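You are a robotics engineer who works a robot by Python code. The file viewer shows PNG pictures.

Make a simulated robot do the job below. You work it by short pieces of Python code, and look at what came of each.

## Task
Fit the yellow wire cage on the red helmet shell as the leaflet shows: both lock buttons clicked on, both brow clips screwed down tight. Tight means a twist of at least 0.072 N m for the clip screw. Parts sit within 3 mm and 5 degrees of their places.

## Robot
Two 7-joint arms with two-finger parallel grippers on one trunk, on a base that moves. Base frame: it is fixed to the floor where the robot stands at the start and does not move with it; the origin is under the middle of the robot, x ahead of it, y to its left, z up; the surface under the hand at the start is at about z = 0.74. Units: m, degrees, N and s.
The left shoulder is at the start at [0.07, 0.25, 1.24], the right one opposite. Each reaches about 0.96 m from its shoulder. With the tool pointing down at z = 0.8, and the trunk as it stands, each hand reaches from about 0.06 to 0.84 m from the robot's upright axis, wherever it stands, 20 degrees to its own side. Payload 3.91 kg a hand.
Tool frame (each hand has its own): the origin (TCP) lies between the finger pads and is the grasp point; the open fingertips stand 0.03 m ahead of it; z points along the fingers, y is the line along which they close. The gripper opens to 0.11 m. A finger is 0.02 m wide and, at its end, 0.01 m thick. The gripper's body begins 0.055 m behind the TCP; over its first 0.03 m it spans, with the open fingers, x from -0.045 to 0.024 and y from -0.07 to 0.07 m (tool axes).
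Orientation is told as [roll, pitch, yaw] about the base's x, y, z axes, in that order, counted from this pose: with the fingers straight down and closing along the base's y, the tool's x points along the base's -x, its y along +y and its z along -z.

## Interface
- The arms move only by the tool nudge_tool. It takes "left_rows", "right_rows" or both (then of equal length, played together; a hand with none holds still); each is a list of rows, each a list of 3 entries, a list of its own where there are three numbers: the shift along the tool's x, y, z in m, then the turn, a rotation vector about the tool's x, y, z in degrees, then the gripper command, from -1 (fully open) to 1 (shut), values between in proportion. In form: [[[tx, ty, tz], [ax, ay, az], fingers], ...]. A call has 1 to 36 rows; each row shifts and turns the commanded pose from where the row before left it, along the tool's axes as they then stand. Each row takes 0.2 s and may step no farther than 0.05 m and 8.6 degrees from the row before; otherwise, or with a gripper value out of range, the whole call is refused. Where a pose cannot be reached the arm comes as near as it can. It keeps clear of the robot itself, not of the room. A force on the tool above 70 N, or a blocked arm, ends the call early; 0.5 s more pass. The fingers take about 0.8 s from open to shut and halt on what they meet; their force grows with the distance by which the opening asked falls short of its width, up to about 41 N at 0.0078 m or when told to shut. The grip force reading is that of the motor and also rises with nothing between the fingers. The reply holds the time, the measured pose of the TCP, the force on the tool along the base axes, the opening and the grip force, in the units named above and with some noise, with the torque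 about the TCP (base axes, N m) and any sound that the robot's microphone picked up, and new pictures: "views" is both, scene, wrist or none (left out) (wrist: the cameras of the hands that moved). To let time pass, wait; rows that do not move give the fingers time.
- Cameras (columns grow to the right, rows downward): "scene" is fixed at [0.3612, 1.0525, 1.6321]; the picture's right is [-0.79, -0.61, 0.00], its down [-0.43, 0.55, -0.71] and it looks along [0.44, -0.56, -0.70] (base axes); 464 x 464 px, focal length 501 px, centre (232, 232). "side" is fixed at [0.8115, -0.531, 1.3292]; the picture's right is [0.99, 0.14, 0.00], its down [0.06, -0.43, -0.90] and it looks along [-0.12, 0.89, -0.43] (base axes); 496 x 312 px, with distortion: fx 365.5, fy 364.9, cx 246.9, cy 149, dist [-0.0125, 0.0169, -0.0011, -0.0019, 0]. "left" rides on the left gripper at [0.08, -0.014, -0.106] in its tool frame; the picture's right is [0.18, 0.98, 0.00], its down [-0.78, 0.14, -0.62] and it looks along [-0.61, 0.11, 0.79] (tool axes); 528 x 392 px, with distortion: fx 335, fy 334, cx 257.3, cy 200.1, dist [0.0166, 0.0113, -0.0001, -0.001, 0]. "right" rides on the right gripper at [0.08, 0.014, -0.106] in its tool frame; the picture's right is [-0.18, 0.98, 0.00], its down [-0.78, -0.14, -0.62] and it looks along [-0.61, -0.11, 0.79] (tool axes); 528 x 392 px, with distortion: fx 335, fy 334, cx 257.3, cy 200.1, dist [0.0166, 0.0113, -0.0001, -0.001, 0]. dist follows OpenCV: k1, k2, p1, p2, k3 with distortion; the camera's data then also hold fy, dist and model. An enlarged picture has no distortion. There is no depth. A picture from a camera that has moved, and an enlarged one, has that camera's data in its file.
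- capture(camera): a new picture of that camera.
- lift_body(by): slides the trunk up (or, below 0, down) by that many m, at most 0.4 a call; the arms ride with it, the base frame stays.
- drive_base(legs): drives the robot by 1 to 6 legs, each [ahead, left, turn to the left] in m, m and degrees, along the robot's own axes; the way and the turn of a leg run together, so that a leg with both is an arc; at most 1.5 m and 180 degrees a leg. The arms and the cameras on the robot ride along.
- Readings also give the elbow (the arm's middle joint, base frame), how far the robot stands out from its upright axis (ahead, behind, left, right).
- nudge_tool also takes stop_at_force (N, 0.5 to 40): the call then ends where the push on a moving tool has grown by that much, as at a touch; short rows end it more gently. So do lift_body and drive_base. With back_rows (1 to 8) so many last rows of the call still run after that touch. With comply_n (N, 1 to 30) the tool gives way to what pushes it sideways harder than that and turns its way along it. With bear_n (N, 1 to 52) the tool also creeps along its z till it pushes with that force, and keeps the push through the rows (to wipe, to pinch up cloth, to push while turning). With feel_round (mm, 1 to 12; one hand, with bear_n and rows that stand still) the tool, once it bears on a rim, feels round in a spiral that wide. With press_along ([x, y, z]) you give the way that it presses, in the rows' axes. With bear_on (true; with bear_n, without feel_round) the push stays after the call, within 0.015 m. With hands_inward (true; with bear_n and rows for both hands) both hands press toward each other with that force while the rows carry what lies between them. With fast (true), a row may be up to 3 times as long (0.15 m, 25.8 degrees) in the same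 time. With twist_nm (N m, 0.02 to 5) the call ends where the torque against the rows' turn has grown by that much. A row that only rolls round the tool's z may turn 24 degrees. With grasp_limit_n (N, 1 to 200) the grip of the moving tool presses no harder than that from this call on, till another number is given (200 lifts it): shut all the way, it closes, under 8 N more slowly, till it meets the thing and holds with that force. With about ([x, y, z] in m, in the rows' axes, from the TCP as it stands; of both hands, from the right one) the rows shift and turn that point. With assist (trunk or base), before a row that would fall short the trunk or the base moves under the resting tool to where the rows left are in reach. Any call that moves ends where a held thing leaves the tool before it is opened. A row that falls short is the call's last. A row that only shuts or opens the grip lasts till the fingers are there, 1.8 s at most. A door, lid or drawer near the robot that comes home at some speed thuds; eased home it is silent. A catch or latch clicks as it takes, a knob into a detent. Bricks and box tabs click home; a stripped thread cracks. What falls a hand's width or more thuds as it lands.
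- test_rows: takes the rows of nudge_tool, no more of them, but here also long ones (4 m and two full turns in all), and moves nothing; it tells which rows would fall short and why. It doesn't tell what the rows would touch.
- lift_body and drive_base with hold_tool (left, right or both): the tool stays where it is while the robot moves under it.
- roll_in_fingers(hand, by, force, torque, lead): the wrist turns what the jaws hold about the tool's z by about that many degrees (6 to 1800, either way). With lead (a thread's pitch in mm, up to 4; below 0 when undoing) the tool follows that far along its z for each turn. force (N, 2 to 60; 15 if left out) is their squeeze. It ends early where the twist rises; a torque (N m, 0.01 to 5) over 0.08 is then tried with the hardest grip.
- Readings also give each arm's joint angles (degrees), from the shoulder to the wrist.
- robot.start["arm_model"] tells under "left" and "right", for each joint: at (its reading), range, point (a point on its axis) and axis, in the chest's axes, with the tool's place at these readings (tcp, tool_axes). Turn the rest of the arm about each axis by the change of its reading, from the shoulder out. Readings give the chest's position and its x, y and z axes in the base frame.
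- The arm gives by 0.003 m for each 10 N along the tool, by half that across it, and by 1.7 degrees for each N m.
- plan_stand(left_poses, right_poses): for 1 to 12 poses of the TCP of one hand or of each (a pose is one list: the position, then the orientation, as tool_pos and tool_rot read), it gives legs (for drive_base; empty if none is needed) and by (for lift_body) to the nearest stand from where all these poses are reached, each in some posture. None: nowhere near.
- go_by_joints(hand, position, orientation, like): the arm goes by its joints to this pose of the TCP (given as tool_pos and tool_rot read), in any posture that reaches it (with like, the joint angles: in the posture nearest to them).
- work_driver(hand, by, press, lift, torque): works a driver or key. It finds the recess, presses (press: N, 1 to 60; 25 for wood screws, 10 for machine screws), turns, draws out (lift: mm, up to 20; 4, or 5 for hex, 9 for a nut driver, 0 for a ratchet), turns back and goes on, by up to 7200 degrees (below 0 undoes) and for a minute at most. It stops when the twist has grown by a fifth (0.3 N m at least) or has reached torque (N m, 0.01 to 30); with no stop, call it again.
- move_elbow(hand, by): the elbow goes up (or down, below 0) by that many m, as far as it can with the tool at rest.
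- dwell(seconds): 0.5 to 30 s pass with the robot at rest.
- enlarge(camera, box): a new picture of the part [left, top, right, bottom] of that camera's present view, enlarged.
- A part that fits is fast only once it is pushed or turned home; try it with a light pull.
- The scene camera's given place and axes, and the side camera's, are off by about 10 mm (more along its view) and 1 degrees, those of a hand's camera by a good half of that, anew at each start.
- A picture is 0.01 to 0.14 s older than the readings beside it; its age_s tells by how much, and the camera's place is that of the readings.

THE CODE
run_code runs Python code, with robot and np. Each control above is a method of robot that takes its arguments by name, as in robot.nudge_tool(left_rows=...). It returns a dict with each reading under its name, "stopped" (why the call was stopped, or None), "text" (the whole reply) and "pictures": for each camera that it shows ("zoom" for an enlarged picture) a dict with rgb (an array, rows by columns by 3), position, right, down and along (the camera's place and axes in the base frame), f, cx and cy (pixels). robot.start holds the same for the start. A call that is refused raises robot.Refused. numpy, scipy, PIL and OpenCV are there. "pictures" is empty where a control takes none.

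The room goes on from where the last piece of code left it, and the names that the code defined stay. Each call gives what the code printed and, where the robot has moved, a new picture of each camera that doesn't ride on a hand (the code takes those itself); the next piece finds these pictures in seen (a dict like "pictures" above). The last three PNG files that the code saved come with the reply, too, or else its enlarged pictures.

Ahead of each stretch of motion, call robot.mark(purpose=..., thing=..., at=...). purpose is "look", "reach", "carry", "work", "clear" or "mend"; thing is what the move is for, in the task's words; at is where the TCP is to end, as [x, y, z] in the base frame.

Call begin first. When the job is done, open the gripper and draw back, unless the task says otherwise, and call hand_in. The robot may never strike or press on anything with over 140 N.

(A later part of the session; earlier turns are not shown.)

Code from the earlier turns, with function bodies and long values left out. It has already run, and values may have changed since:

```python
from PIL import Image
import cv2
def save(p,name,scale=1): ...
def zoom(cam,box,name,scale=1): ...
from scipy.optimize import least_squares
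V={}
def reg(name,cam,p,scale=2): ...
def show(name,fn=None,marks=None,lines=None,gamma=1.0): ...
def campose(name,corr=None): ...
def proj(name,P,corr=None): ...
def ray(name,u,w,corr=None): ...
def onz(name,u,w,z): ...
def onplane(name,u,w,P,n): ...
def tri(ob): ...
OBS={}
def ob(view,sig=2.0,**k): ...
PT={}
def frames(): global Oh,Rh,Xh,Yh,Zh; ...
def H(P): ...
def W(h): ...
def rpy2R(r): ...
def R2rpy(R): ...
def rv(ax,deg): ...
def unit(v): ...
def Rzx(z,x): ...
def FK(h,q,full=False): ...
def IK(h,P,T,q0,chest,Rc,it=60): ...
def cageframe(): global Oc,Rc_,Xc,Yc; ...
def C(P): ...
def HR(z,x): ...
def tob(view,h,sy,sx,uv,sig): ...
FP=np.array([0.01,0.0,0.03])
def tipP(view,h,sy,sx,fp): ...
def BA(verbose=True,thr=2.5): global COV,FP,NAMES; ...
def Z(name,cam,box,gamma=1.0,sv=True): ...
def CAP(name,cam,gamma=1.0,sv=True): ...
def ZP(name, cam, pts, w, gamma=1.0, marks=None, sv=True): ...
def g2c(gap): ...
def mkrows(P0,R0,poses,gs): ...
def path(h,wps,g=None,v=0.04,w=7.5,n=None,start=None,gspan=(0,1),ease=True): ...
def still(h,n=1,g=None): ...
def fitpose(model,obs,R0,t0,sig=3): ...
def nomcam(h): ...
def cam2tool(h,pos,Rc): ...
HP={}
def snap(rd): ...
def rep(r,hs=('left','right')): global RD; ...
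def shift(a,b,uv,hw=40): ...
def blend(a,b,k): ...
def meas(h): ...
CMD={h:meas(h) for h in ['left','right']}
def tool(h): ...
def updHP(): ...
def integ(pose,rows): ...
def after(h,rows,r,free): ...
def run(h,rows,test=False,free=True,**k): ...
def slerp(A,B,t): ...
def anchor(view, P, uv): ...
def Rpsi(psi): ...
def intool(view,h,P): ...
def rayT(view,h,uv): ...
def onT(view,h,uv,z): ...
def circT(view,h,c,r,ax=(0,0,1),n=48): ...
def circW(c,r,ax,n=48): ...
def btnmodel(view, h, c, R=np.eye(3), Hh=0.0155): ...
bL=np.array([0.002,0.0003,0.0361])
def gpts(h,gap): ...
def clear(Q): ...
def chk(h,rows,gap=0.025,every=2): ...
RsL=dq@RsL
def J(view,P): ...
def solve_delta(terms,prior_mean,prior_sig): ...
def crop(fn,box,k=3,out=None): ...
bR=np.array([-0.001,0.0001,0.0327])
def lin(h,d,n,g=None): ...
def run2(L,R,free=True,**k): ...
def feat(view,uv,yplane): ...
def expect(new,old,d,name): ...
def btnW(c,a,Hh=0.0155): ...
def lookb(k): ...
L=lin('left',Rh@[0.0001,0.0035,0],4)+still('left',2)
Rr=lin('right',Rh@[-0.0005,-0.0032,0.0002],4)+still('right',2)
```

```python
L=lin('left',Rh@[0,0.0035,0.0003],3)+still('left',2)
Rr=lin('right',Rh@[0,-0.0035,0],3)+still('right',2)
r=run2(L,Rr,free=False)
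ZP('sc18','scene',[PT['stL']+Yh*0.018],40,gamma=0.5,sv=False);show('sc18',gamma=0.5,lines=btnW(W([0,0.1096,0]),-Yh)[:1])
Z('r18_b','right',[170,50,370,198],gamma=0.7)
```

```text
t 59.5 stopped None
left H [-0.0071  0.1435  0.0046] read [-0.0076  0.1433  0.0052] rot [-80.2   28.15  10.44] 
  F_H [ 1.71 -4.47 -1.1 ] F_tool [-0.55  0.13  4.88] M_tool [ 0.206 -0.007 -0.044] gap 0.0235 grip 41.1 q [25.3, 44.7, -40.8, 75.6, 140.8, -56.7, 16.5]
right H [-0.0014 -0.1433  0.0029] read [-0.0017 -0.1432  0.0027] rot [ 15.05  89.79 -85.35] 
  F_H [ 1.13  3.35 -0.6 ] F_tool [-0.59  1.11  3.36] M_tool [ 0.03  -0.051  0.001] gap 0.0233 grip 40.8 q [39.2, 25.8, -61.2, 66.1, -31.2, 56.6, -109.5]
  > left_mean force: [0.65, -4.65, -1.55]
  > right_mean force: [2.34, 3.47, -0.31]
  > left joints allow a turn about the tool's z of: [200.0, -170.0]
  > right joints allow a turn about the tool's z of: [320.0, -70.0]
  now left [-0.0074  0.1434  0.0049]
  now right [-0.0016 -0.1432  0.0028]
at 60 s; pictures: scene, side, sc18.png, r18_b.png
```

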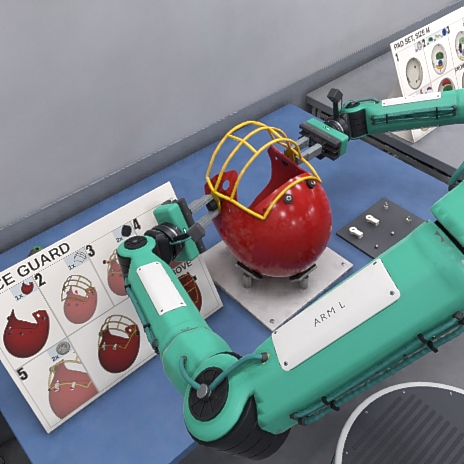

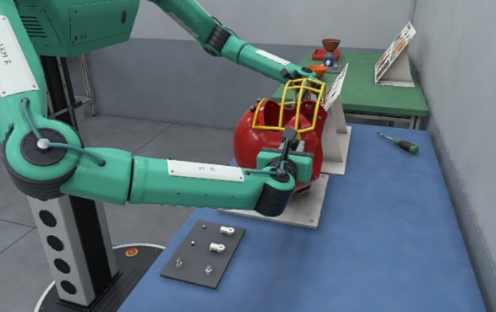

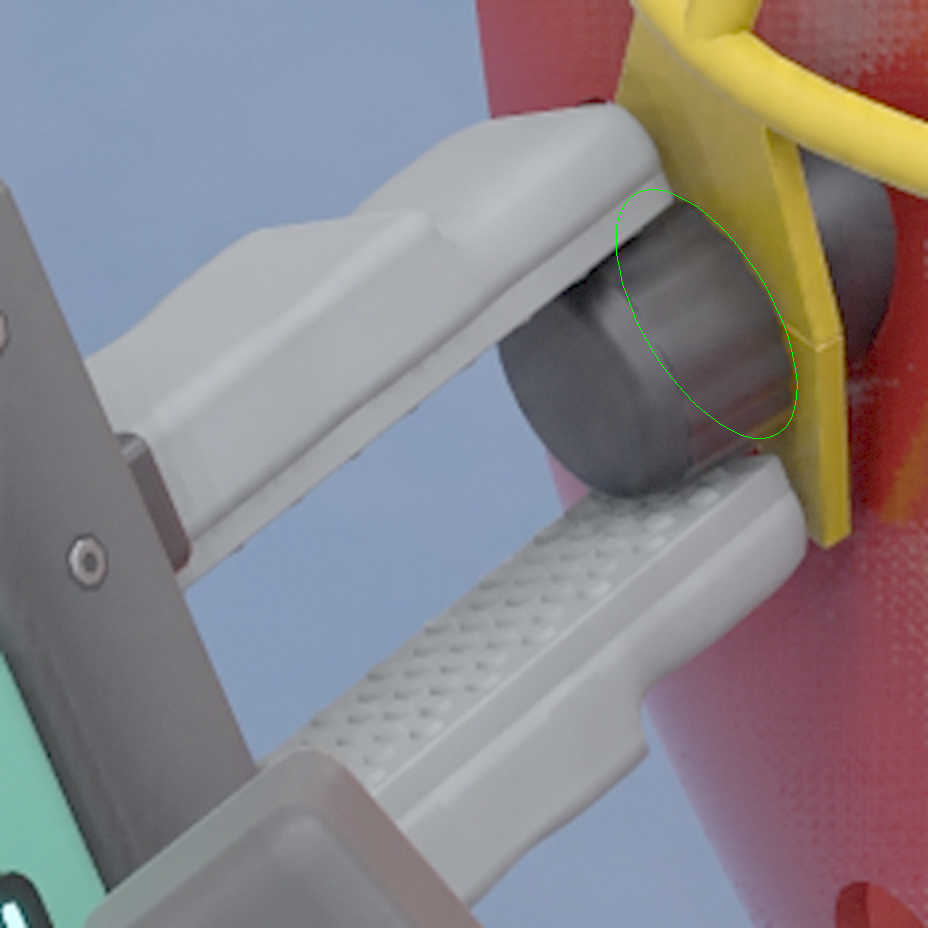

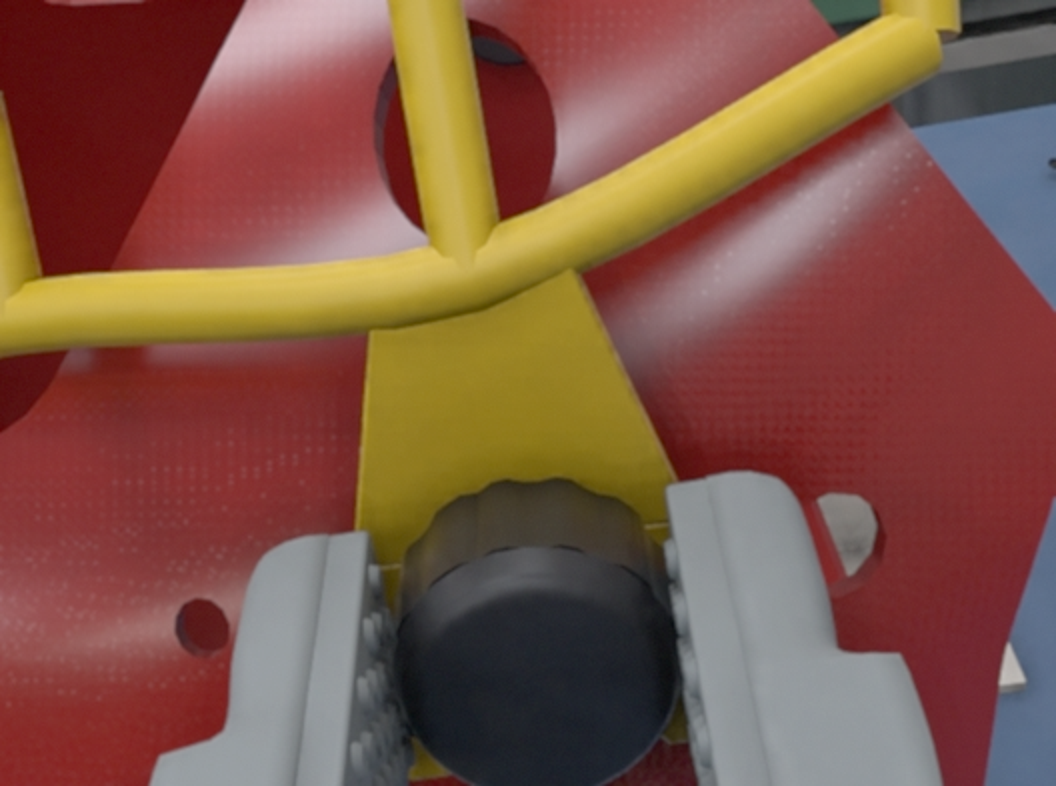

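```python
def clipdir(view,hole,c1,c2,z):
    h=H(onz(view,*hole,z));a=H(onz(view,*c1,z));b=H(onz(view,*c2,z));m=(a+b)/2-h;e=b-a
    print(view,'len',round(np.linalg.norm(m)*1000,1),'wid',round(np.linalg.norm(e)*1000,1),'dir',round(np.degrees(np.arctan2(-m[1],-m[0])),1),'by end edge',round((np.degrees(np.arctan2(e[1],e[0]))%180)-90,1))
zc=PT['clip1'][2]
clipdir('r7_tray',(584,242),(537,373),(598,362),zc);clipdir('r7_tray',(254,299),(214,425),(276,414),zc)
clipdir('r0_tray',(527,389),(529,275),(589,275),zc);clipdir('r0_tray',(815,391),(829,276),(887,276),zc)
clipdir('r2_tray',(212,149),(74,204),(130,266),zc)
print('ring dia',np.linalg.norm(onz('r7_tray',536,242,zc)-onz('r7_tray',633,242,zc)),'hole',np.linalg.norm(onz('r7_tray',570,242,zc)-onz('r7_tray',599,242,zc)))
# side profile of clip 2 from the side camera
Pc=PT['clip2']
for nm,uv,y in [('arm top end',(631,241),-0.0065),('arm under end',(631,277),-0.0065),('hook tip',(630,305),-0.0065),('hook inner tip',(650,307),-0.0065),('hook inner root',(651,281),-0.0065),('ring bottom',(800,336),-0.01),('ring top',(803,292),-0.01)]:
    print(nm,(H(onplane('sd_btn',*uv,Pc+Yh*y,Yh))-H(Pc))*1000)
# leaflet top view, rectified
nL=unit(np.cross(PT['lfTR']-PT['lfBR'],PT['lfBL']-PT['lfBR']));e1=unit(PT['lfBR']-PT['lfBL']);e2=unit(PT['lfTR']-PT['lfBR'])
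c0=onplane('l1_a',535,400,PT['lfBR'],nL);S=9000
dst=np.float32([[0,0],[1000,0],[1000,1000],[0,1000]]);src=np.float32([proj('l1_a',c0+e1*(u-500)/S-e2*(v-500)/S)/2 for u,v in dst])
Image.fromarray(cv2.warpPerspective(V['l1_a']['rgb'],cv2.getPerspectiveTransform(src,dst),(1000,1000),flags=cv2.INTER_CUBIC)).save('a.png')
def postmodel(s,a,P=None,rb=0.0095,hb=0.005):
    P=PT['po'+s] if P is None else P;return [circW(P,0.0044,a),circW(P-a*0.001,0.0054,a),circW(P-a*hb,rb,a),circW(P-a*(hb+0.005),rb,a)]
AX={'L':Rh@unit([-0.442,0.277,0.853]),'R':Rh@unit([-0.442,-0.277,0.853])}
for v in['r7_posts','l0_posts']:
    V[v+'_']=dict(V[v]);anchor(v+'_',PT['poL'],OBS[(v,'poL')][:2])
    show(v+'_',gamma=0.7,lines=postmodel('L',AX['L'])+postmodel('R',AX['R']))
```

```text
r7_tray len 25.9 wid 12.2 dir 2.9 by end edge 1.0
r7_tray len 25.5 wid 12.8 dir 1.8 by end edge 0.8
r0_tray len 24.0 wid 13.2 dir -0.9 by end edge 0.3
r0_tray len 24.2 wid 12.7 dir -1.9 by end edge 0.3
r2_tray len 25.7 wid 12.3 dir 0.1 by end edge 1.2
ring dia 0.01974262622782152 hole 0.005902434177247882
arm top end [-24.6922  -6.5      1.1413]
arm under end [-24.9972  -6.5     -5.4874]
hook tip [-25.3948  -6.5    -10.7111]
hook inner tip [-22.2339  -6.5    -10.3362]
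hook inner root [-21.8614  -6.5     -5.4886]
ring bottom [  2.534 -10.     -7.07 ]
ring top [  3.2607 -10.       1.063 ]
r7_posts_ anchored by mm [-0.39  0.45  0.33]
l0_posts_ anchored by mm [ 0.33 -0.72 -0.  ]
at 60 s; pictures: a.png, r7_posts_.png, l0_posts_.png
```

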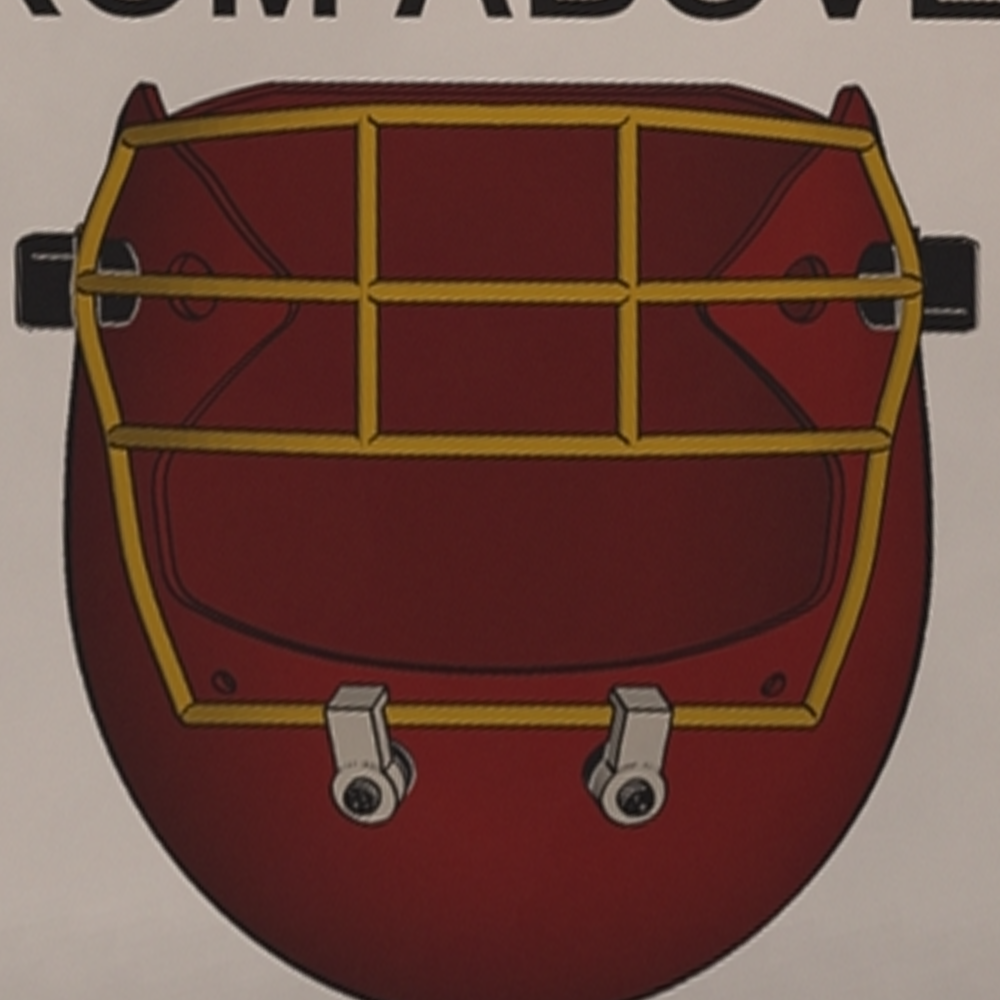

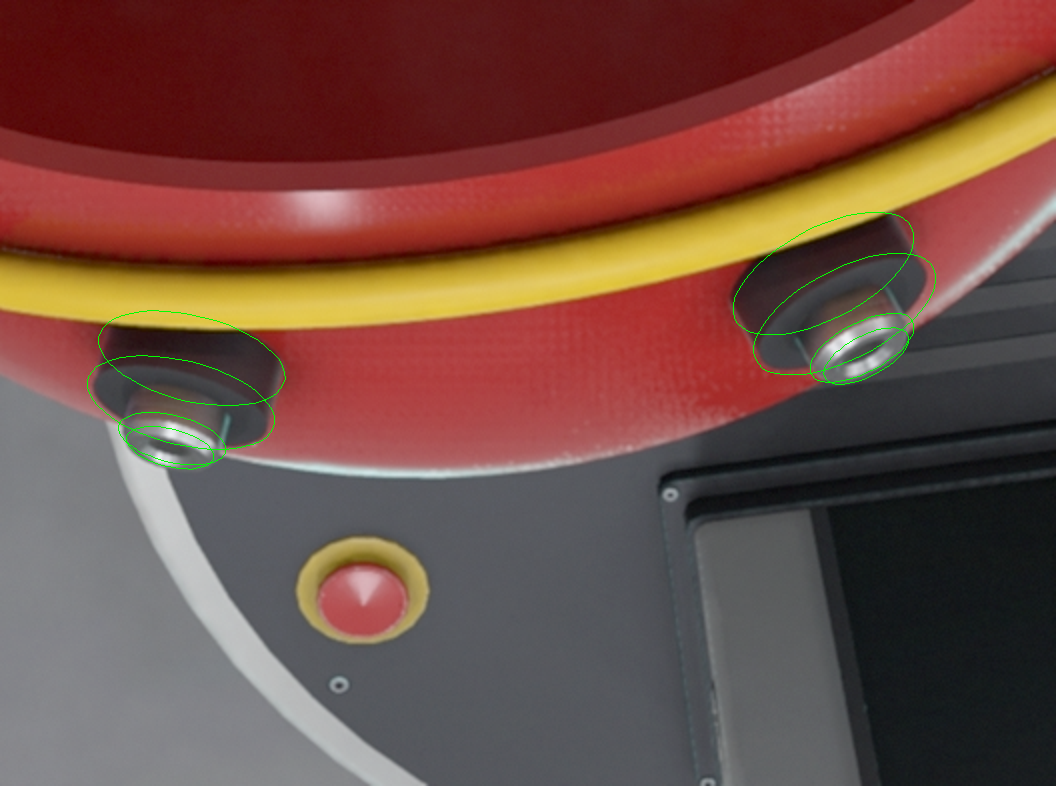

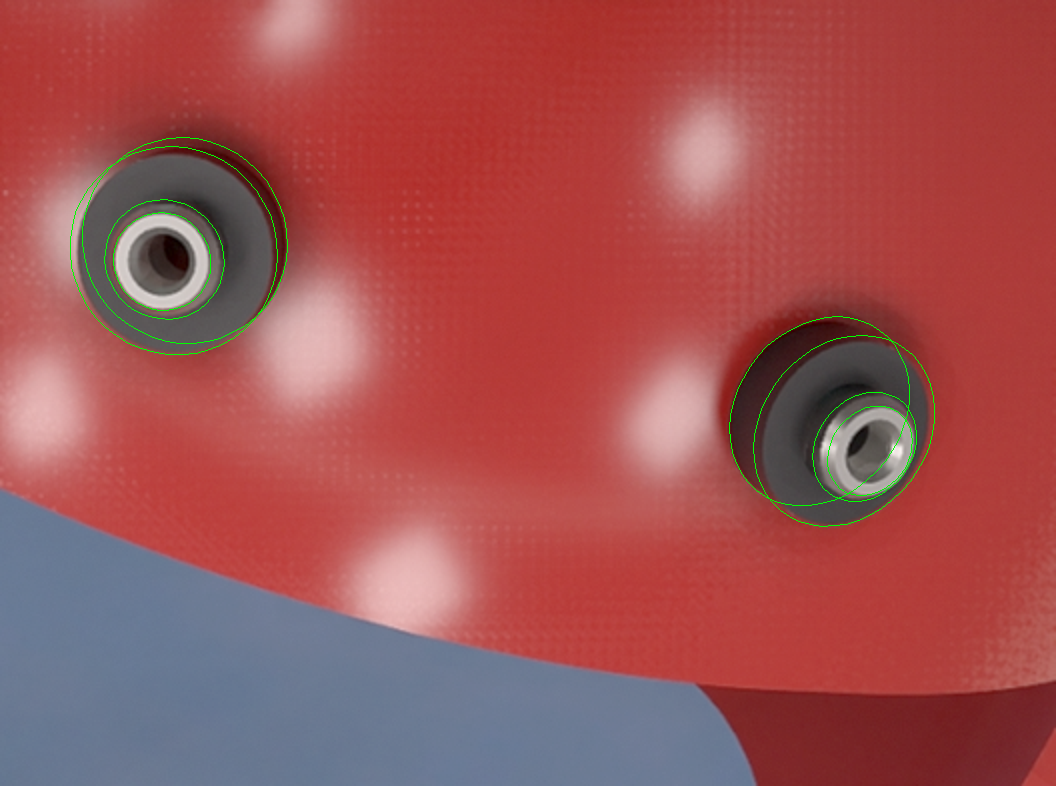

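```python
Rc1=Rpsi(-179.3);Pc1=PT['clip1']+[0,0,0.001+0.03-0.0055]
pl,Rl=tool('left');pr,Rr_=tool('right')
Rpark=HR([0.06,-1,-0.04],[-0.83,0,0.55]);Ppark=W([-0.155,0.285,0.085])
gL=g2c(0.05);gR=g2c(0.034)
robot.mark(purpose='clear',thing='lock buttons',at=list(Ppark))
r=run2(still('left',1,g2c(0.034)),still('right',1,gR),free=False)
pl,Rl=tool('left');pr,Rr_=tool('right')
wR=[(pr-Yh*0.04,Rr_),(W([-0.06,-0.26,-0.01]),slerp(Rr_,Rc1,0.45)),(Pc1+[0,0,0.09],Rc1),(Pc1+[0,0,0.014],Rc1)]
rR=path('right',wR,g=g2c(0.030),v=0.03,w=6.5,gspan=(0.3,0.8))
wL=[(pl+Rh@[-0.008,0.03,0.004],Rl),(Ppark,Rpark)]
rL=path('left',wL,g=g2c(0.075),v=0.02,w=5,gspan=(0.3,1.0));n=len(rL)
chk('left',rL,0.05,3);chk('right',rR,0.034,3)
rL=rL+[[[0,0,0],[0,0,0],rL[-1][2]]]*(len(rR)-len(rL))
print(robot.test_rows(left_rows=rL,right_rows=rR)['text'])
```

```text
t 60.7 stopped None
left H [-0.0074  0.1431  0.0047] read [-0.0079  0.1429  0.0053] rot [-80.38  28.3   10.45] 
  F_H [-0.45  0.83 -0.3 ] F_tool [-0.03  0.48 -0.87] M_tool [-0.002 -0.005 -0.041] gap 0.0343 grip 0.0 q [25.2, 44.5, -40.7, 75.5, 140.9, -56.7, 16.5]
right H [-0.0017 -0.1429  0.0023] read [-0.0042 -0.1417  0.0037] rot [ -28.     89.69 -128.37] 
  F_H [-0.85 -0.36 -0.2 ] F_tool [-0.2  -0.85 -0.36] M_tool [0.04  0.006 0.021] gap 0.0336 grip 0.0 q [39.1, 25.8, -61.2, 66.2, -31.2, 56.5, -109.3]
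  > left_mean force: [0.51, -0.1, -0.38]
  > right_mean force: [0.61, -0.2, 0.02]
  > left joints allow a turn about the tool's z of: [200.0, -170.0]
  > right joints allow a turn about the tool's z of: [320.0, -70.0]
  now left [-0.0076  0.143   0.005 ]
  now right [-0.003  -0.1423  0.003 ]
0 [-0.009  0.15   0.006] hand: shell,cage,leaf,table [0.019 0.008 0.023 0.155] forearm [0.213 0.177 0.06  0.198] q [ 22.  42. -33.  74. 134. -61.  20.]
3 [-0.024  0.193  0.014] hand: shell,cage,leaf,table [0.066 0.052 0.038 0.162] forearm [0.264 0.223 0.071 0.204] q [ 16.  37. -16.  73. 124. -73.  25.]
6 [-0.054  0.233  0.03 ] hand: shell,cage,leaf,table [0.113 0.099 0.067 0.177] forearm [0.315 0.27  0.092 0.214] q [ 13.  37.  -6.  74. 122. -84.  27.]
9 [-0.098  0.264  0.054] hand: shell,cage,leaf,table [0.158 0.142 0.112 0.199] forearm [0.358 0.311 0.129 0.232] q [  7.  39.   0.  78. 124. -91.  30.]
12 [-0.148  0.283  0.081] hand: shell,cage,leaf,table [0.196 0.177 0.165 0.225] forearm [0.392 0.343 0.174 0.253] q [ -0.  42.   6.  84. 129. -95.  33.]
13 [-0.155  0.285  0.085] hand: shell,cage,leaf,table [0.202 0.182 0.173 0.229] forearm [0.395 0.347 0.181 0.257] q [ -1.  42.   7.  85. 130. -95.  33.]
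0 [-0.003 -0.154  0.003] hand: shell,cage,leaf,table [0.029 0.024 0.288 0.163] forearm [0.227 0.184 0.46  0.168] q [  39.   26.  -61.   65.  -31.   58. -109.]
3 [-0.01  -0.205  0.002] hand: shell,cage,leaf,table [0.081 0.068 0.342 0.174] forearm [0.282 0.233 0.512 0.188] q [  38.   35.  -63.   74.  -32.   49. -100.]
6 [-0.03  -0.237 -0.002] hand: shell,cage,leaf,table [0.11  0.098 0.371 0.182] forearm [0.307 0.259 0.54  0.225] q [ 42.  45. -72.  88. -40.  30. -79.]
9 [-0.053 -0.256 -0.008] hand: shell,cage,leaf,table [0.126 0.121 0.389 0.174] forearm [0.312 0.266 0.547 0.26 ] q [  62.   51. -100.   99.  -58.   12.  -41.]
12 [-0.077 -0.267 -0.017] hand: shell,cage,leaf,table [0.137 0.14  0.401 0.161] forearm [0.299 0.257 0.537 0.287] q [  96.   36. -147.  107.  -38.  -10.  -26.]
15 [-0.103 -0.277 -0.032] hand: shell,cage,leaf,table [0.152 0.144 0.415 0.144] forearm [0.275 0.238 0.517 0.3  ] q [ 102.   28. -147.  111.   15.  -15.  -59.]
18 [-0.124 -0.284 -0.057] hand: shell,cage,leaf,table [0.142 0.135 0.412 0.122] forearm [0.237 0.204 0.483 0.292] q [  88.   35. -134.  109.   61.  -39. -101.]
21 [-0.13  -0.285 -0.096] hand: shell,cage,leaf,table [0.126 0.125 0.395 0.088] forearm [0.19  0.16  0.442 0.258] q [  68.   37. -110.  101.   64.  -63. -107.]
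24 [-0.13  -0.285 -0.161] hand: shell,cage,leaf,table [0.127 0.14  0.387 0.023] forearm [0.169 0.15  0.43  0.193] q [  55.   36.  -99.   93.   57.  -64. -113.]
every row is in reach
at 61 s; pictures: scene, side
```

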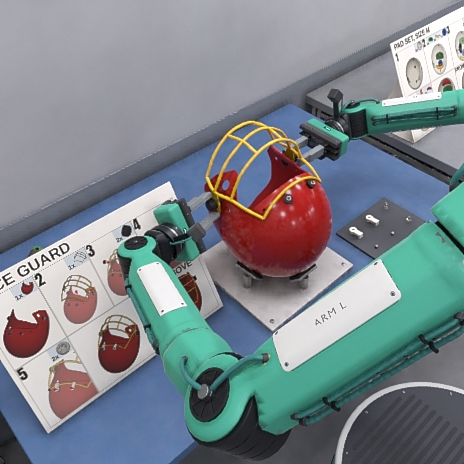

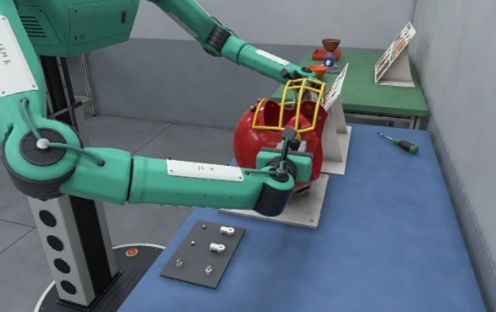

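```python
Rm=HR([-0.12,0.66,-0.74],[0.6,0.6,0.5])
wR=[(pr-Yh*0.04,Rr_),(W([-0.06,-0.26,-0.02]),Rm),(Pc1+[0,0,0.08],Rc1),(Pc1+[0,0,0.014],Rc1)]
rR=path('right',wR,g=g2c(0.030),v=0.03,w=6.5,gspan=(0.3,0.8))
chk('right',rR,0.034,3)
rL=rL[:n]+[[[0,0,0],[0,0,0],rL[n-1][2]]]*(len(rR)-n)
t=robot.test_rows(left_rows=rL,right_rows=rR);print(len(rR),t['text'])
if 'every row' in t['text']:
    robot.mark(purpose='reach',thing='brow clip',at=list(Pc1))
    r=run2(rL,rR)
    ZP('r19_c','right',[PT['clip1'],Pc1+[0,0,-0.016]],200,sv=False);show('r19_c',lines=[circW(PT['clip1'],0.00985,Zh),circW(PT['clip1'],0.003,Zh)])
    ZP('sd19_c','side',[PT['clip1']+[0,0,0.008]],70,sv=False)
    show('sd19_c',lines=[circW(PT['clip1'],0.00985,Zh)],marks={'%d%d'%(sy,sx):tipP('sd19_c','right',sy,sx,FP) for sy in(-1,1) for sx in(-1,1)})
    CAP('l19_full','left')
```

```text
0 [-0.003 -0.154  0.003] hand: shell,cage,leaf,table [0.029 0.024 0.289 0.163] forearm [0.227 0.184 0.46  0.168] q [  39.   26.  -61.   65.  -31.   58. -109.]
3 [-0.01  -0.204  0.002] hand: shell,cage,leaf,table [0.082 0.067 0.338 0.175] forearm [0.282 0.23  0.509 0.195] q [ 41.  34. -65.  72. -34.  54. -98.]
6 [-0.026 -0.232 -0.004] hand: shell,cage,leaf,table [0.108 0.099 0.37  0.182] forearm [0.307 0.249 0.529 0.237] q [ 49.  42. -76.  81. -44.  46. -75.]
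9 [-0.046 -0.251 -0.013] hand: shell,cage,leaf,table [0.125 0.124 0.389 0.165] forearm [0.309 0.25  0.528 0.269] q [ 57.  45. -86.  87. -57.  45. -48.]
12 [-0.066 -0.263 -0.023] hand: shell,cage,leaf,table [0.135 0.142 0.401 0.151] forearm [0.295 0.24  0.514 0.289] q [ 62.  45. -92.  91. -72.  48. -21.]
15 [-0.091 -0.273 -0.036] hand: shell,cage,leaf,table [0.147 0.145 0.411 0.138] forearm [0.277 0.231 0.506 0.296] q [ 62.  47. -94. 100. -94.  48.  13.]
18 [-0.116 -0.281 -0.056] hand: shell,cage,leaf,table [0.146 0.137 0.415 0.122] forearm [0.249 0.21  0.488 0.292] q [  60.   46.  -93.  104. -112.   57.   42.]
21 [-0.13  -0.285 -0.085] hand: shell,cage,leaf,table [0.13  0.131 0.4   0.098] forearm [0.205 0.174 0.454 0.269] q [  57.   41.  -94.  103. -120.   69.   63.]
24 [-0.13  -0.285 -0.149] hand: shell,cage,leaf,table [0.126 0.135 0.389 0.035] forearm [0.172 0.15  0.432 0.205] q [  54.   37.  -97.   94. -124.   66.   66.]
25 [-0.13  -0.285 -0.161] hand: shell,cage,leaf,table [0.127 0.14  0.387 0.023] forearm [0.169 0.15  0.43  0.193] q [  53.   36.  -97.   93. -124.   65.   66.]
26 every row is in reach
t 66.9 stopped None
left H [-0.1528  0.289   0.084 ] read [-0.1542  0.2889  0.0835] rot [-86.66  33.53  -4.85] 
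  F_H [-0.36 -0.27  0.8 ] F_tool [ 0.76 -0.47  0.21] M_tool [ 0.005 -0.009  0.009] gap 0.0751 grip 0.1 q [-0.2, 57.7, -11.1, 85.5, 146.2, -84.2, 21.6]
right H [-0.1276 -0.2889 -0.1617] read [-0.1282 -0.2875 -0.1619] rot [  0.05   0.27 170.53] 
  F_H [-0.72  0.07 -0.3 ] F_tool [-0.72 -0.08  0.3 ] M_tool [ 0.007 -0.021  0.   ] gap 0.0306 grip 0.0 q [71.9, 30.3, -125.0, 92.9, -114.2, 48.7, 76.5]
  > left joints allow a turn about the tool's z of: [210.0, -160.0]
  > right joints allow a turn about the tool's z of: [110.0, -250.0]
  meas-cmd mm (H) [ 1.52  3.95 -1.24] deg [ 0.48  0.08 -0.09]
  now left [-0.1545  0.2864  0.0846]
  meas-cmd mm (H) [ 2.5  -2.75 -1.1 ] deg [-0.02 -0.23 -0.03]
  now right [-0.1295 -0.2864 -0.1611]
at 67 s; pictures: scene, side, r19_c.png, sd19_c.png, l19_full.png
```

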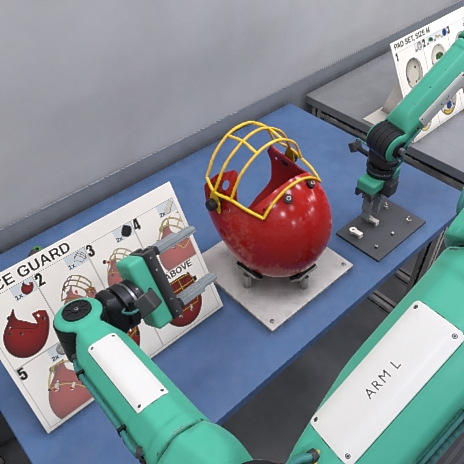

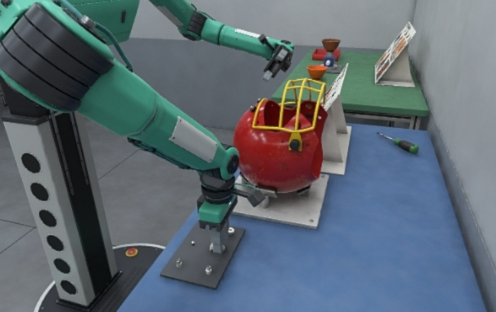

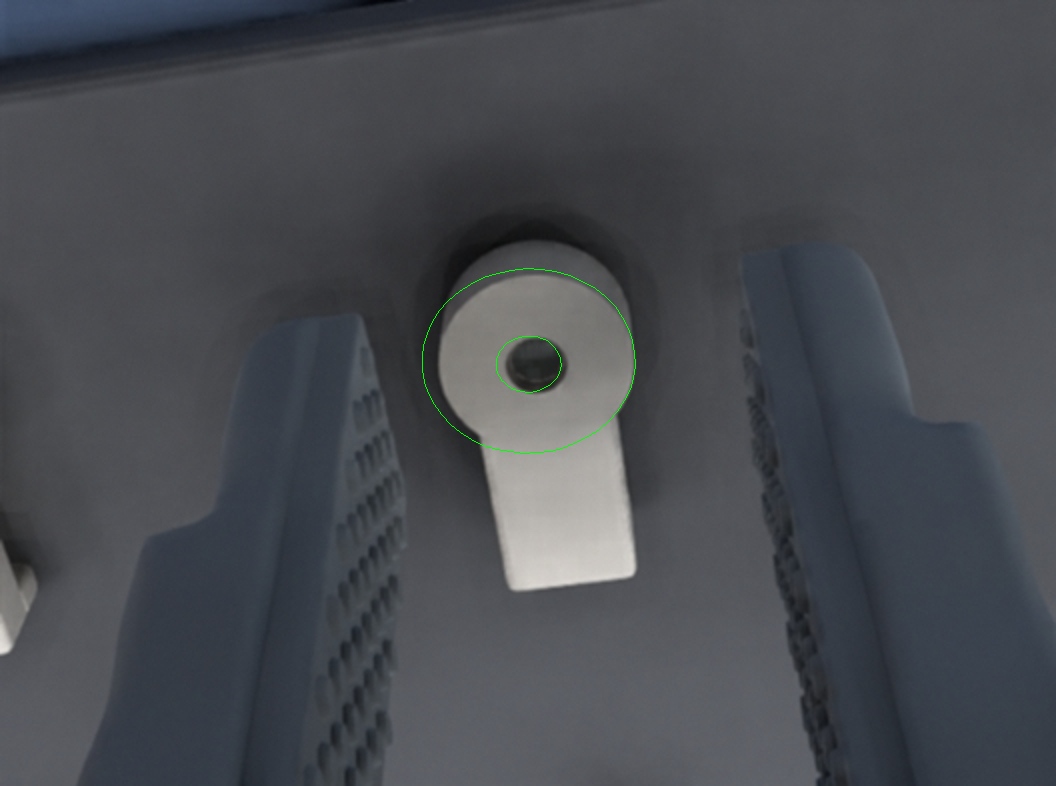

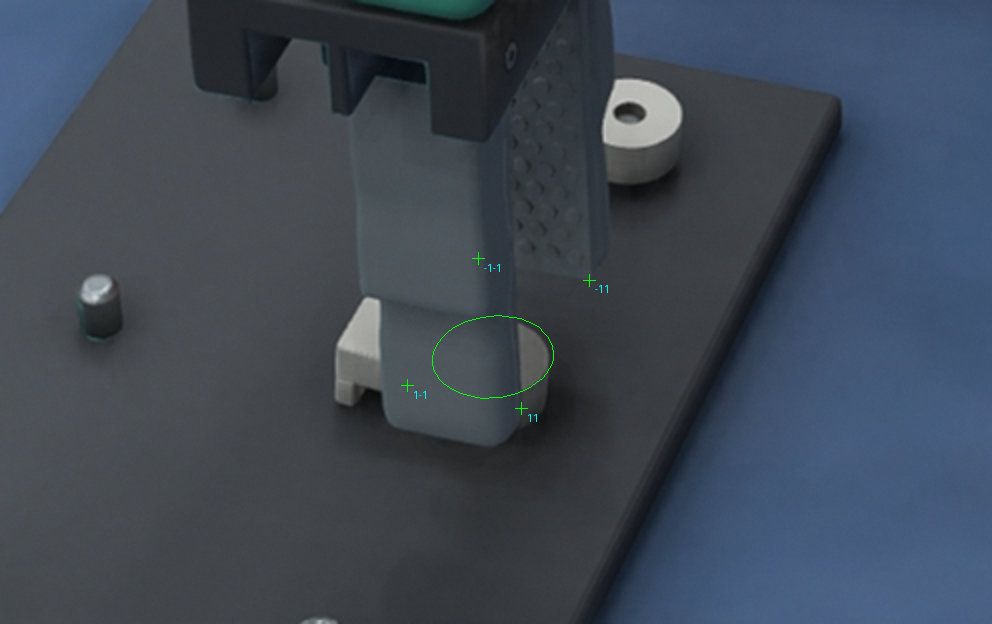

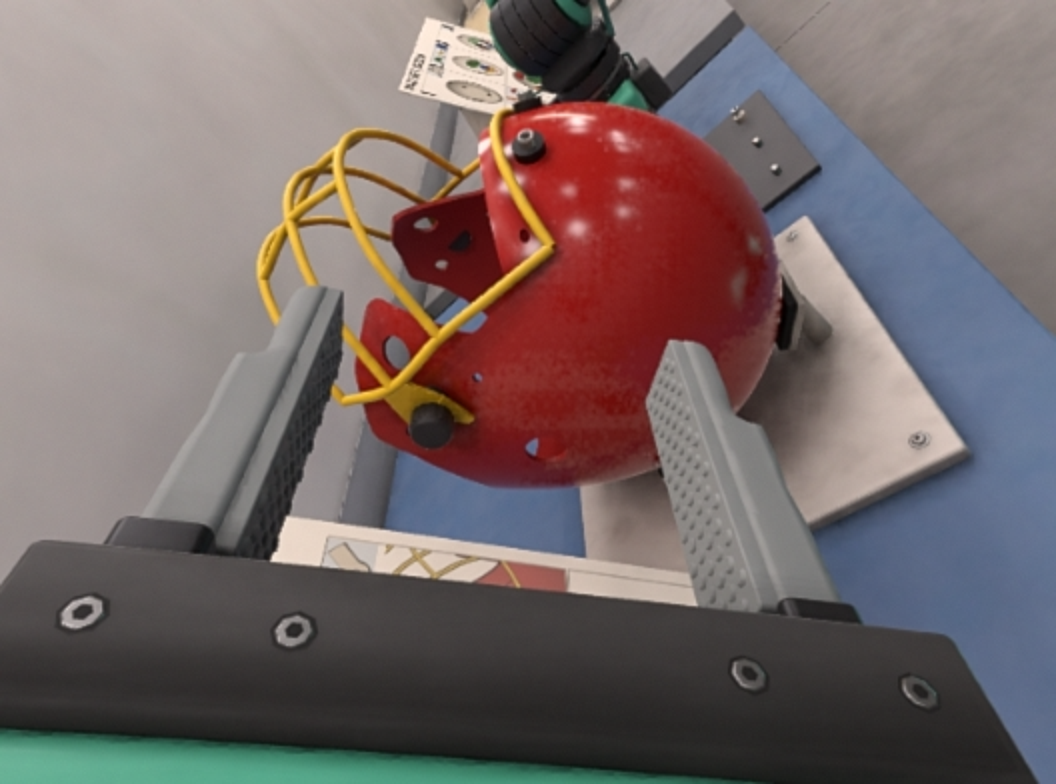

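```python
ZP('sc19_c','scene',[PT['clip1']+[0,0,0.006]],44,sv=False)
show('sc19_c',gamma=0.8,lines=[circW(PT['clip1'],0.009,Zh),circW(PT['clip2'],0.009,Zh)],marks={'%d%d'%(sy,sx):tipP('sc19_c','right',sy,sx,FP) for sy in(-1,1) for sx in(-1,1)})
Z('l19_p','left',[225,35,305,94],gamma=0.7);Z('l19_t','left',[345,40,455,122],gamma=0.7)
for v,ns in [('l19_p',['poL','poR','boL']),('l19_t',['scrA','pg1','pg2','ps1'])]:
    for n_ in ns: print(v,n_,proj(v,PT[n_]))
```

```text
l19_p poL [499.7907 423.1723]
l19_p poR [494.3157 129.5763]
l19_p boL [518.7826 473.2426]
l19_t scrA [226.5157 137.2052]
l19_t pg1 [326.3439 279.4309]
l19_t pg2 [414.7341 409.6853]
l19_t ps1 [499.6985 736.2235]
at 67 s; pictures: sc19_c.png, l19_p.png, l19_t.png
```

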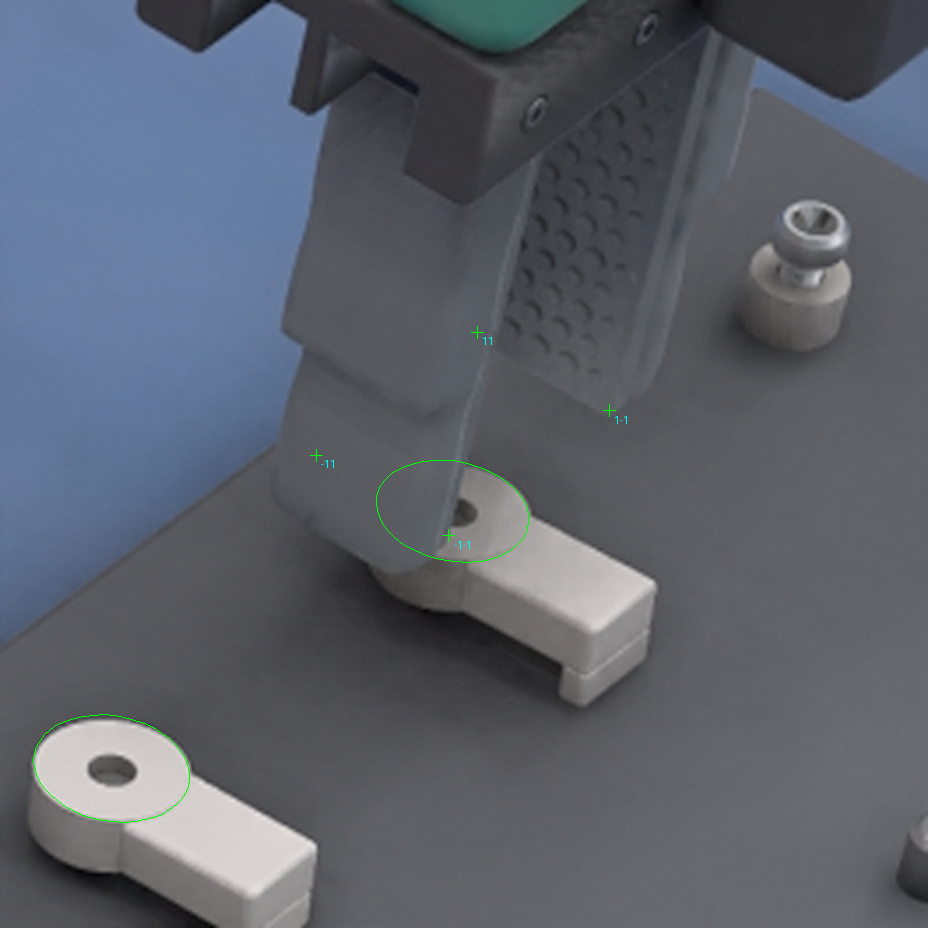

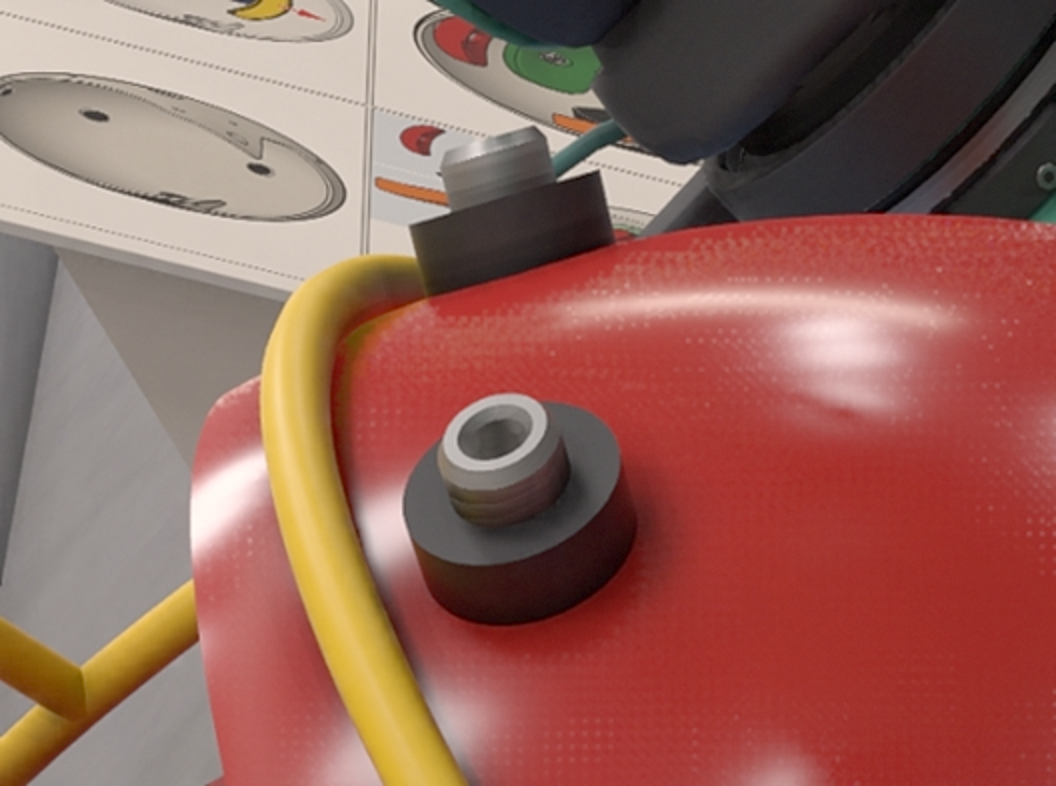

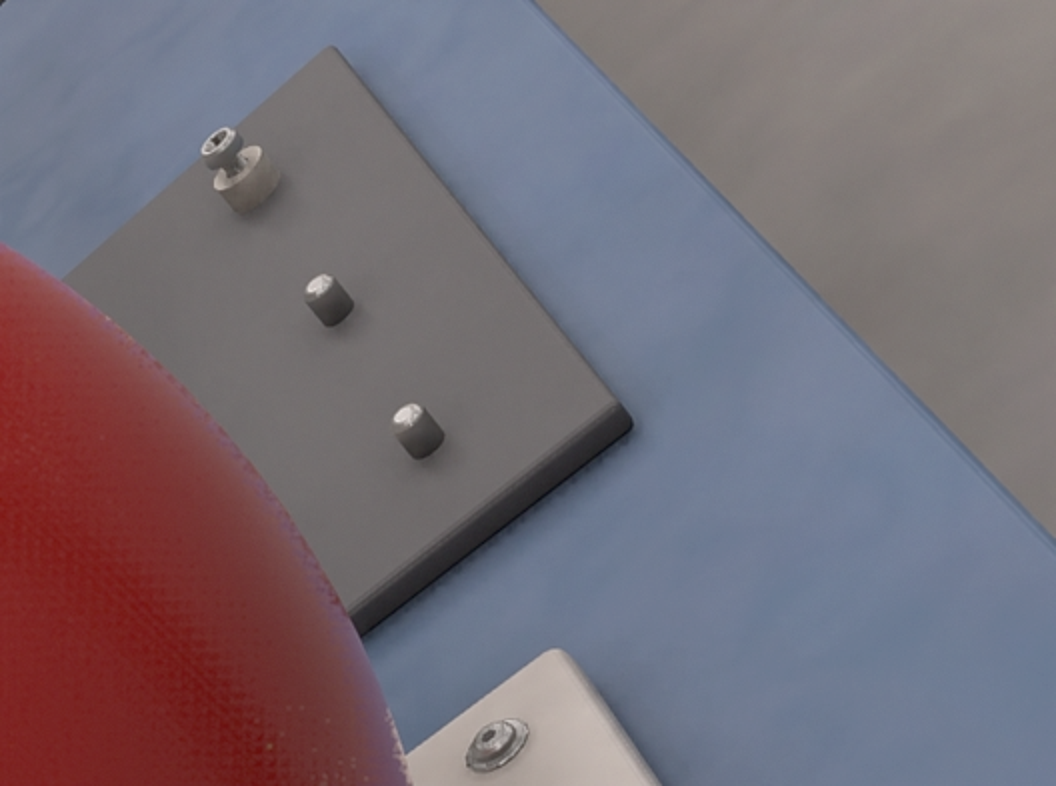

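```python
ob('l19_p',2.5,poL=(496,432),poR=(492,138),boL=(512,483),boR=(504.5,198));ob('l19_t',2,scrA=(219,141),pg1=(318,283),pg2=(407,414),ps1=(489,737))
ob('r19_c',2,clip1=(536,365));ob('sc19_c',2,clip2=(112,770),scrB=(813,220));ob('sd19_c',2,clip2=(629,113),pg1=(97,285))
ob('l11_b',2,clip2=(487,599),clip1=(22,540),pg2=(577,237));ob('r8_b',3,pg1=(585,452))
tob('sc19_c','right',1,-1,(608,411),6);tob('sd19_c','right',-1,1,(588,278),5)
for k in [k for k in OBS if k[1] in('b1','b2')]: OBS.pop(k)
BA(['poL','poR','clip1','clip2','scrA','scrB']);frames()
for n_ in ['poL','poR','clip1','clip2','scrA','scrB']: print(n_,H(PT[n_]))
# boss top-face rim points, picked by eye in the oblique views
RIM={'R':[('l19_p',[(410,225),(455,212),(599,171),(556,183)]),('r7_posts',[(762,358),(785,315),(830,278),(880,260),(915,260),(925,283),(790,371)]),('l0_posts',[(77,252),(175,154),(272,253),(175,352),(106,183),(244,323)])],
     'L':[('l19_p',[(404,512),(420,548),(470,565),(540,553),(600,510),(621,462),(605,420),(570,404),(425,459)]),('r7_posts',[(93,385),(110,368),(160,366),(220,386),(260,415),(265,432),(240,446)]),('l0_posts',[(764,447),(782,385),(830,345),(870,342),(920,378),(927,430),(890,498),(835,524),(783,501)])]}
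for s in 'LR':
    vs=[]
    for v,pts in RIM[s]:
        V[v+s]=dict(V[v]);p_,d_=ray(v,*OBS[(v,'po'+s)][:2]);P=PT['po'+s];V[v+s]['pos']=V[v]['pos']+((P-p_)-d_*((P-p_)@d_));vs.append((v+s,np.array(pts,float)))
    def res(x):
        a=Rh@unit([x[0],x[1],1.0]);out=[]
        for i,(v,pts) in enumerate(vs):
            c=np.array([proj(v,q) for q in circW(PT['po'+s]-a*x[2],x[3],a,120)])+x[4+2*i:6+2*i]
            A_,B_=c[:-1],c[1:];e=B_-A_
            for q in pts:
                t=np.clip(((q-A_)*e).sum(1)/((e*e).sum(1)+1e-9),0,1);out.append(np.linalg.norm(A_+e*t[:,None]-q,axis=1).min()/1.5)
        return np.r_[out,x[4:]/2.0]
    sg=1 if s=='L' else -1
    f=least_squares(res,np.r_[-0.518,0.325*sg,0.005,0.009,np.zeros(6)],x_scale=np.r_[.01,.01,1e-4,1e-4,np.ones(6)],diff_step=None)
    print(s,unit([f.x[0],f.x[1],1]),f.x[2:4]*1000,f.x[4:].round(1),'rms',np.sqrt(np.mean(f.fun**2)).round(2));AX[s]=Rh@unit([f.x[0],f.x[1],1])
```

```text
rms 0.4099892781225524 FP [ 9.6821  0.8021 29.9446]
  big ('sc_posts', 'boR') [-4.9508 -0.7384]
scene [ 8.57 -3.1   2.45] [ 0.26  0.83 -0.57] sd [1.1 1.2 1.6]
side [ 5.14  3.88 -2.29] [ 0.4   0.   -0.69] sd [1.4 1.5 1. ]
left [ 2.63 -7.64 -5.01] [ 0.08  0.06 -0.23] sd [0.3 0.5 0.8]
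right [-5.7  -2.39  2.18] [-0.27  0.14  0.54] sd [0.3 0.5 0.8]
 grp l0 [-0.5  -0.04  0.4 ] [-0.016  0.096 -0.016]
 grp l1 [0.25 0.35 0.24] [ 0.034 -0.031  0.004]
 grp l11 [ 0.04  0.22 -0.2 ] [ 0.026 -0.002  0.007]
 grp l19 [-0.01 -0.18 -0.38] [-0.019 -0.033 -0.004]
 grp r0 [ 0.02 -0.48 -0.11] [-0.064 -0.012  0.039]
 grp r1 [ 0.2  -0.24 -0.12] [-0.022 -0.027  0.02 ]
 grp r19 [-0.34 -0.12 -0.01] [-0.005  0.014  0.002]
 grp r2 [0.21 0.45 0.2 ] [ 0.035 -0.012  0.009]
 grp r7 [-0.15  0.17  0.06] [ 0.035  0.034 -0.02 ]
 grp r8 [-0.01  0.3   0.03] [ 0.014  0.001 -0.001]
clip1 [0.666  0.1058 0.7586] sd mm [0.3 0.3 0.7]
clip2 [0.6774 0.17   0.7585] sd mm [0.3 0.3 0.7]
poL [0.7215 0.4204 1.0125] sd mm [0.3 0.4 0.6]
poR [0.7091 0.3533 1.0128] sd mm [0.3 0.4 0.6]
scrA [0.5841 0.0494 0.7632] sd mm [0.4 0.4 0.8]
scrB [0.6532 0.0371 0.7633] sd mm [0.4 0.4 0.8]
poL [-0.1311  0.0338  0.0537]
poR [-0.1315 -0.0344  0.054 ]
clip1 [-0.1306 -0.2856 -0.2003]
clip2 [-0.1306 -0.2205 -0.2004]
scrA [-0.2013 -0.3555 -0.1957]
scrB [-0.1311 -0.3555 -0.1956]
L [-0.4727  0.3172  0.8222] [4.7563 8.9654] [ 0.6  3.4 -3.   2.3  2.3 -1.8] rms 0.95
R [-0.4847 -0.323   0.8129] [5.0712 8.9273] [-0.3  1.   2.5  0.1  0.2 -0.8] rms 0.6
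at 67 s; pictures: none, as the robot has not moved
```

```python
AX={'L':Rh@unit([-0.479,0.320,0.817]),'R':Rh@unit([-0.479,-0.320,0.817])}
CMD['left']=meas('left');CMD['right']=meas('right')
p,R,_=HP['right'];zt_=(R.T@(PT['clip1']-p))[2];ct=onT('r19_c','right',(536,365),zt_);print('clip top in tool',ct)
d=R@(ct-[0,0,0.03-0.0053]);print(Rh.T@d)
p0,R0_=tool('right')
rows=path('right',[(p0+d*[1,1,0.35],R0_),(p0+d,R0_)],n=5)+still('right',2)
r=run('right',rows)
def ringT(view,c,yaw=0,R=None):
    # clip model in tool axes: c = centre of its top face, arm toward -x
    p,Rt,g=V[view]['hands']['right'];Q=rv([0,0,1],yaw) if R is None else R;c=np.array(c)
    arm=[[-0.0065,0.0062,0],[-0.025,0.0062,0],[-0.025,-0.0062,0],[-0.0065,-0.0062,0]]
    return [circT(view,'right',c,0.009,Q[:,2]),circT(view,'right',c,0.00285,Q[:,2]),circT(view,'right',c+Q[:,2]*0.0082,0.009,Q[:,2]),[p+Rt@(c+Q@np.array(a)) for a in arm]]
Z('r20_c','right',[190,110,350,229],sv=False);show('r20_c',lines=ringT('r20_c',[0,0,0.0247]))
ZP('sc20_c','scene',[PT['clip1']+[0,0,0.006]],44,sv=False)
show('sc20_c',gamma=0.8,lines=[circW(PT['clip1'],0.009,Zh)],marks={'%d%d'%(sy,sx):tipP('sc20_c','right',sy,sx,FP) for sy in(-1,1) for sx in(-1,1)})
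```

```text
clip top in tool [-0.0031 -0.0029  0.0385]
[-0.0031  0.0028 -0.0139]
t 68.4 stopped None
right H [-0.131  -0.2861 -0.1752] read [-0.1329 -0.2859 -0.1756] rot [  0.06   0.24 170.55] 
  F_H [-0.28  0.46  0.3 ] F_tool [-0.28 -0.46 -0.3 ] M_tool [-0.002 -0.01  -0.   ] gap 0.0306 grip 0.1 q [70.3, 29.4, -125.0, 91.4, -115.1, 48.0, 76.8]
  > left_mean force: [0.02, -0.57, -0.3]
  > right_mean force: [-0.07, -0.3, -0.4]
  > right joints allow a turn about the tool's z of: [110.0, -250.0]
  meas-cmd mm (H) [-0.74 -0.77  0.33] deg [-0.    0.01  0.01]
  now right [-0.1315 -0.2855 -0.1756]
at 68 s; pictures: scene, side, r20_c.png, sc20_c.png
```

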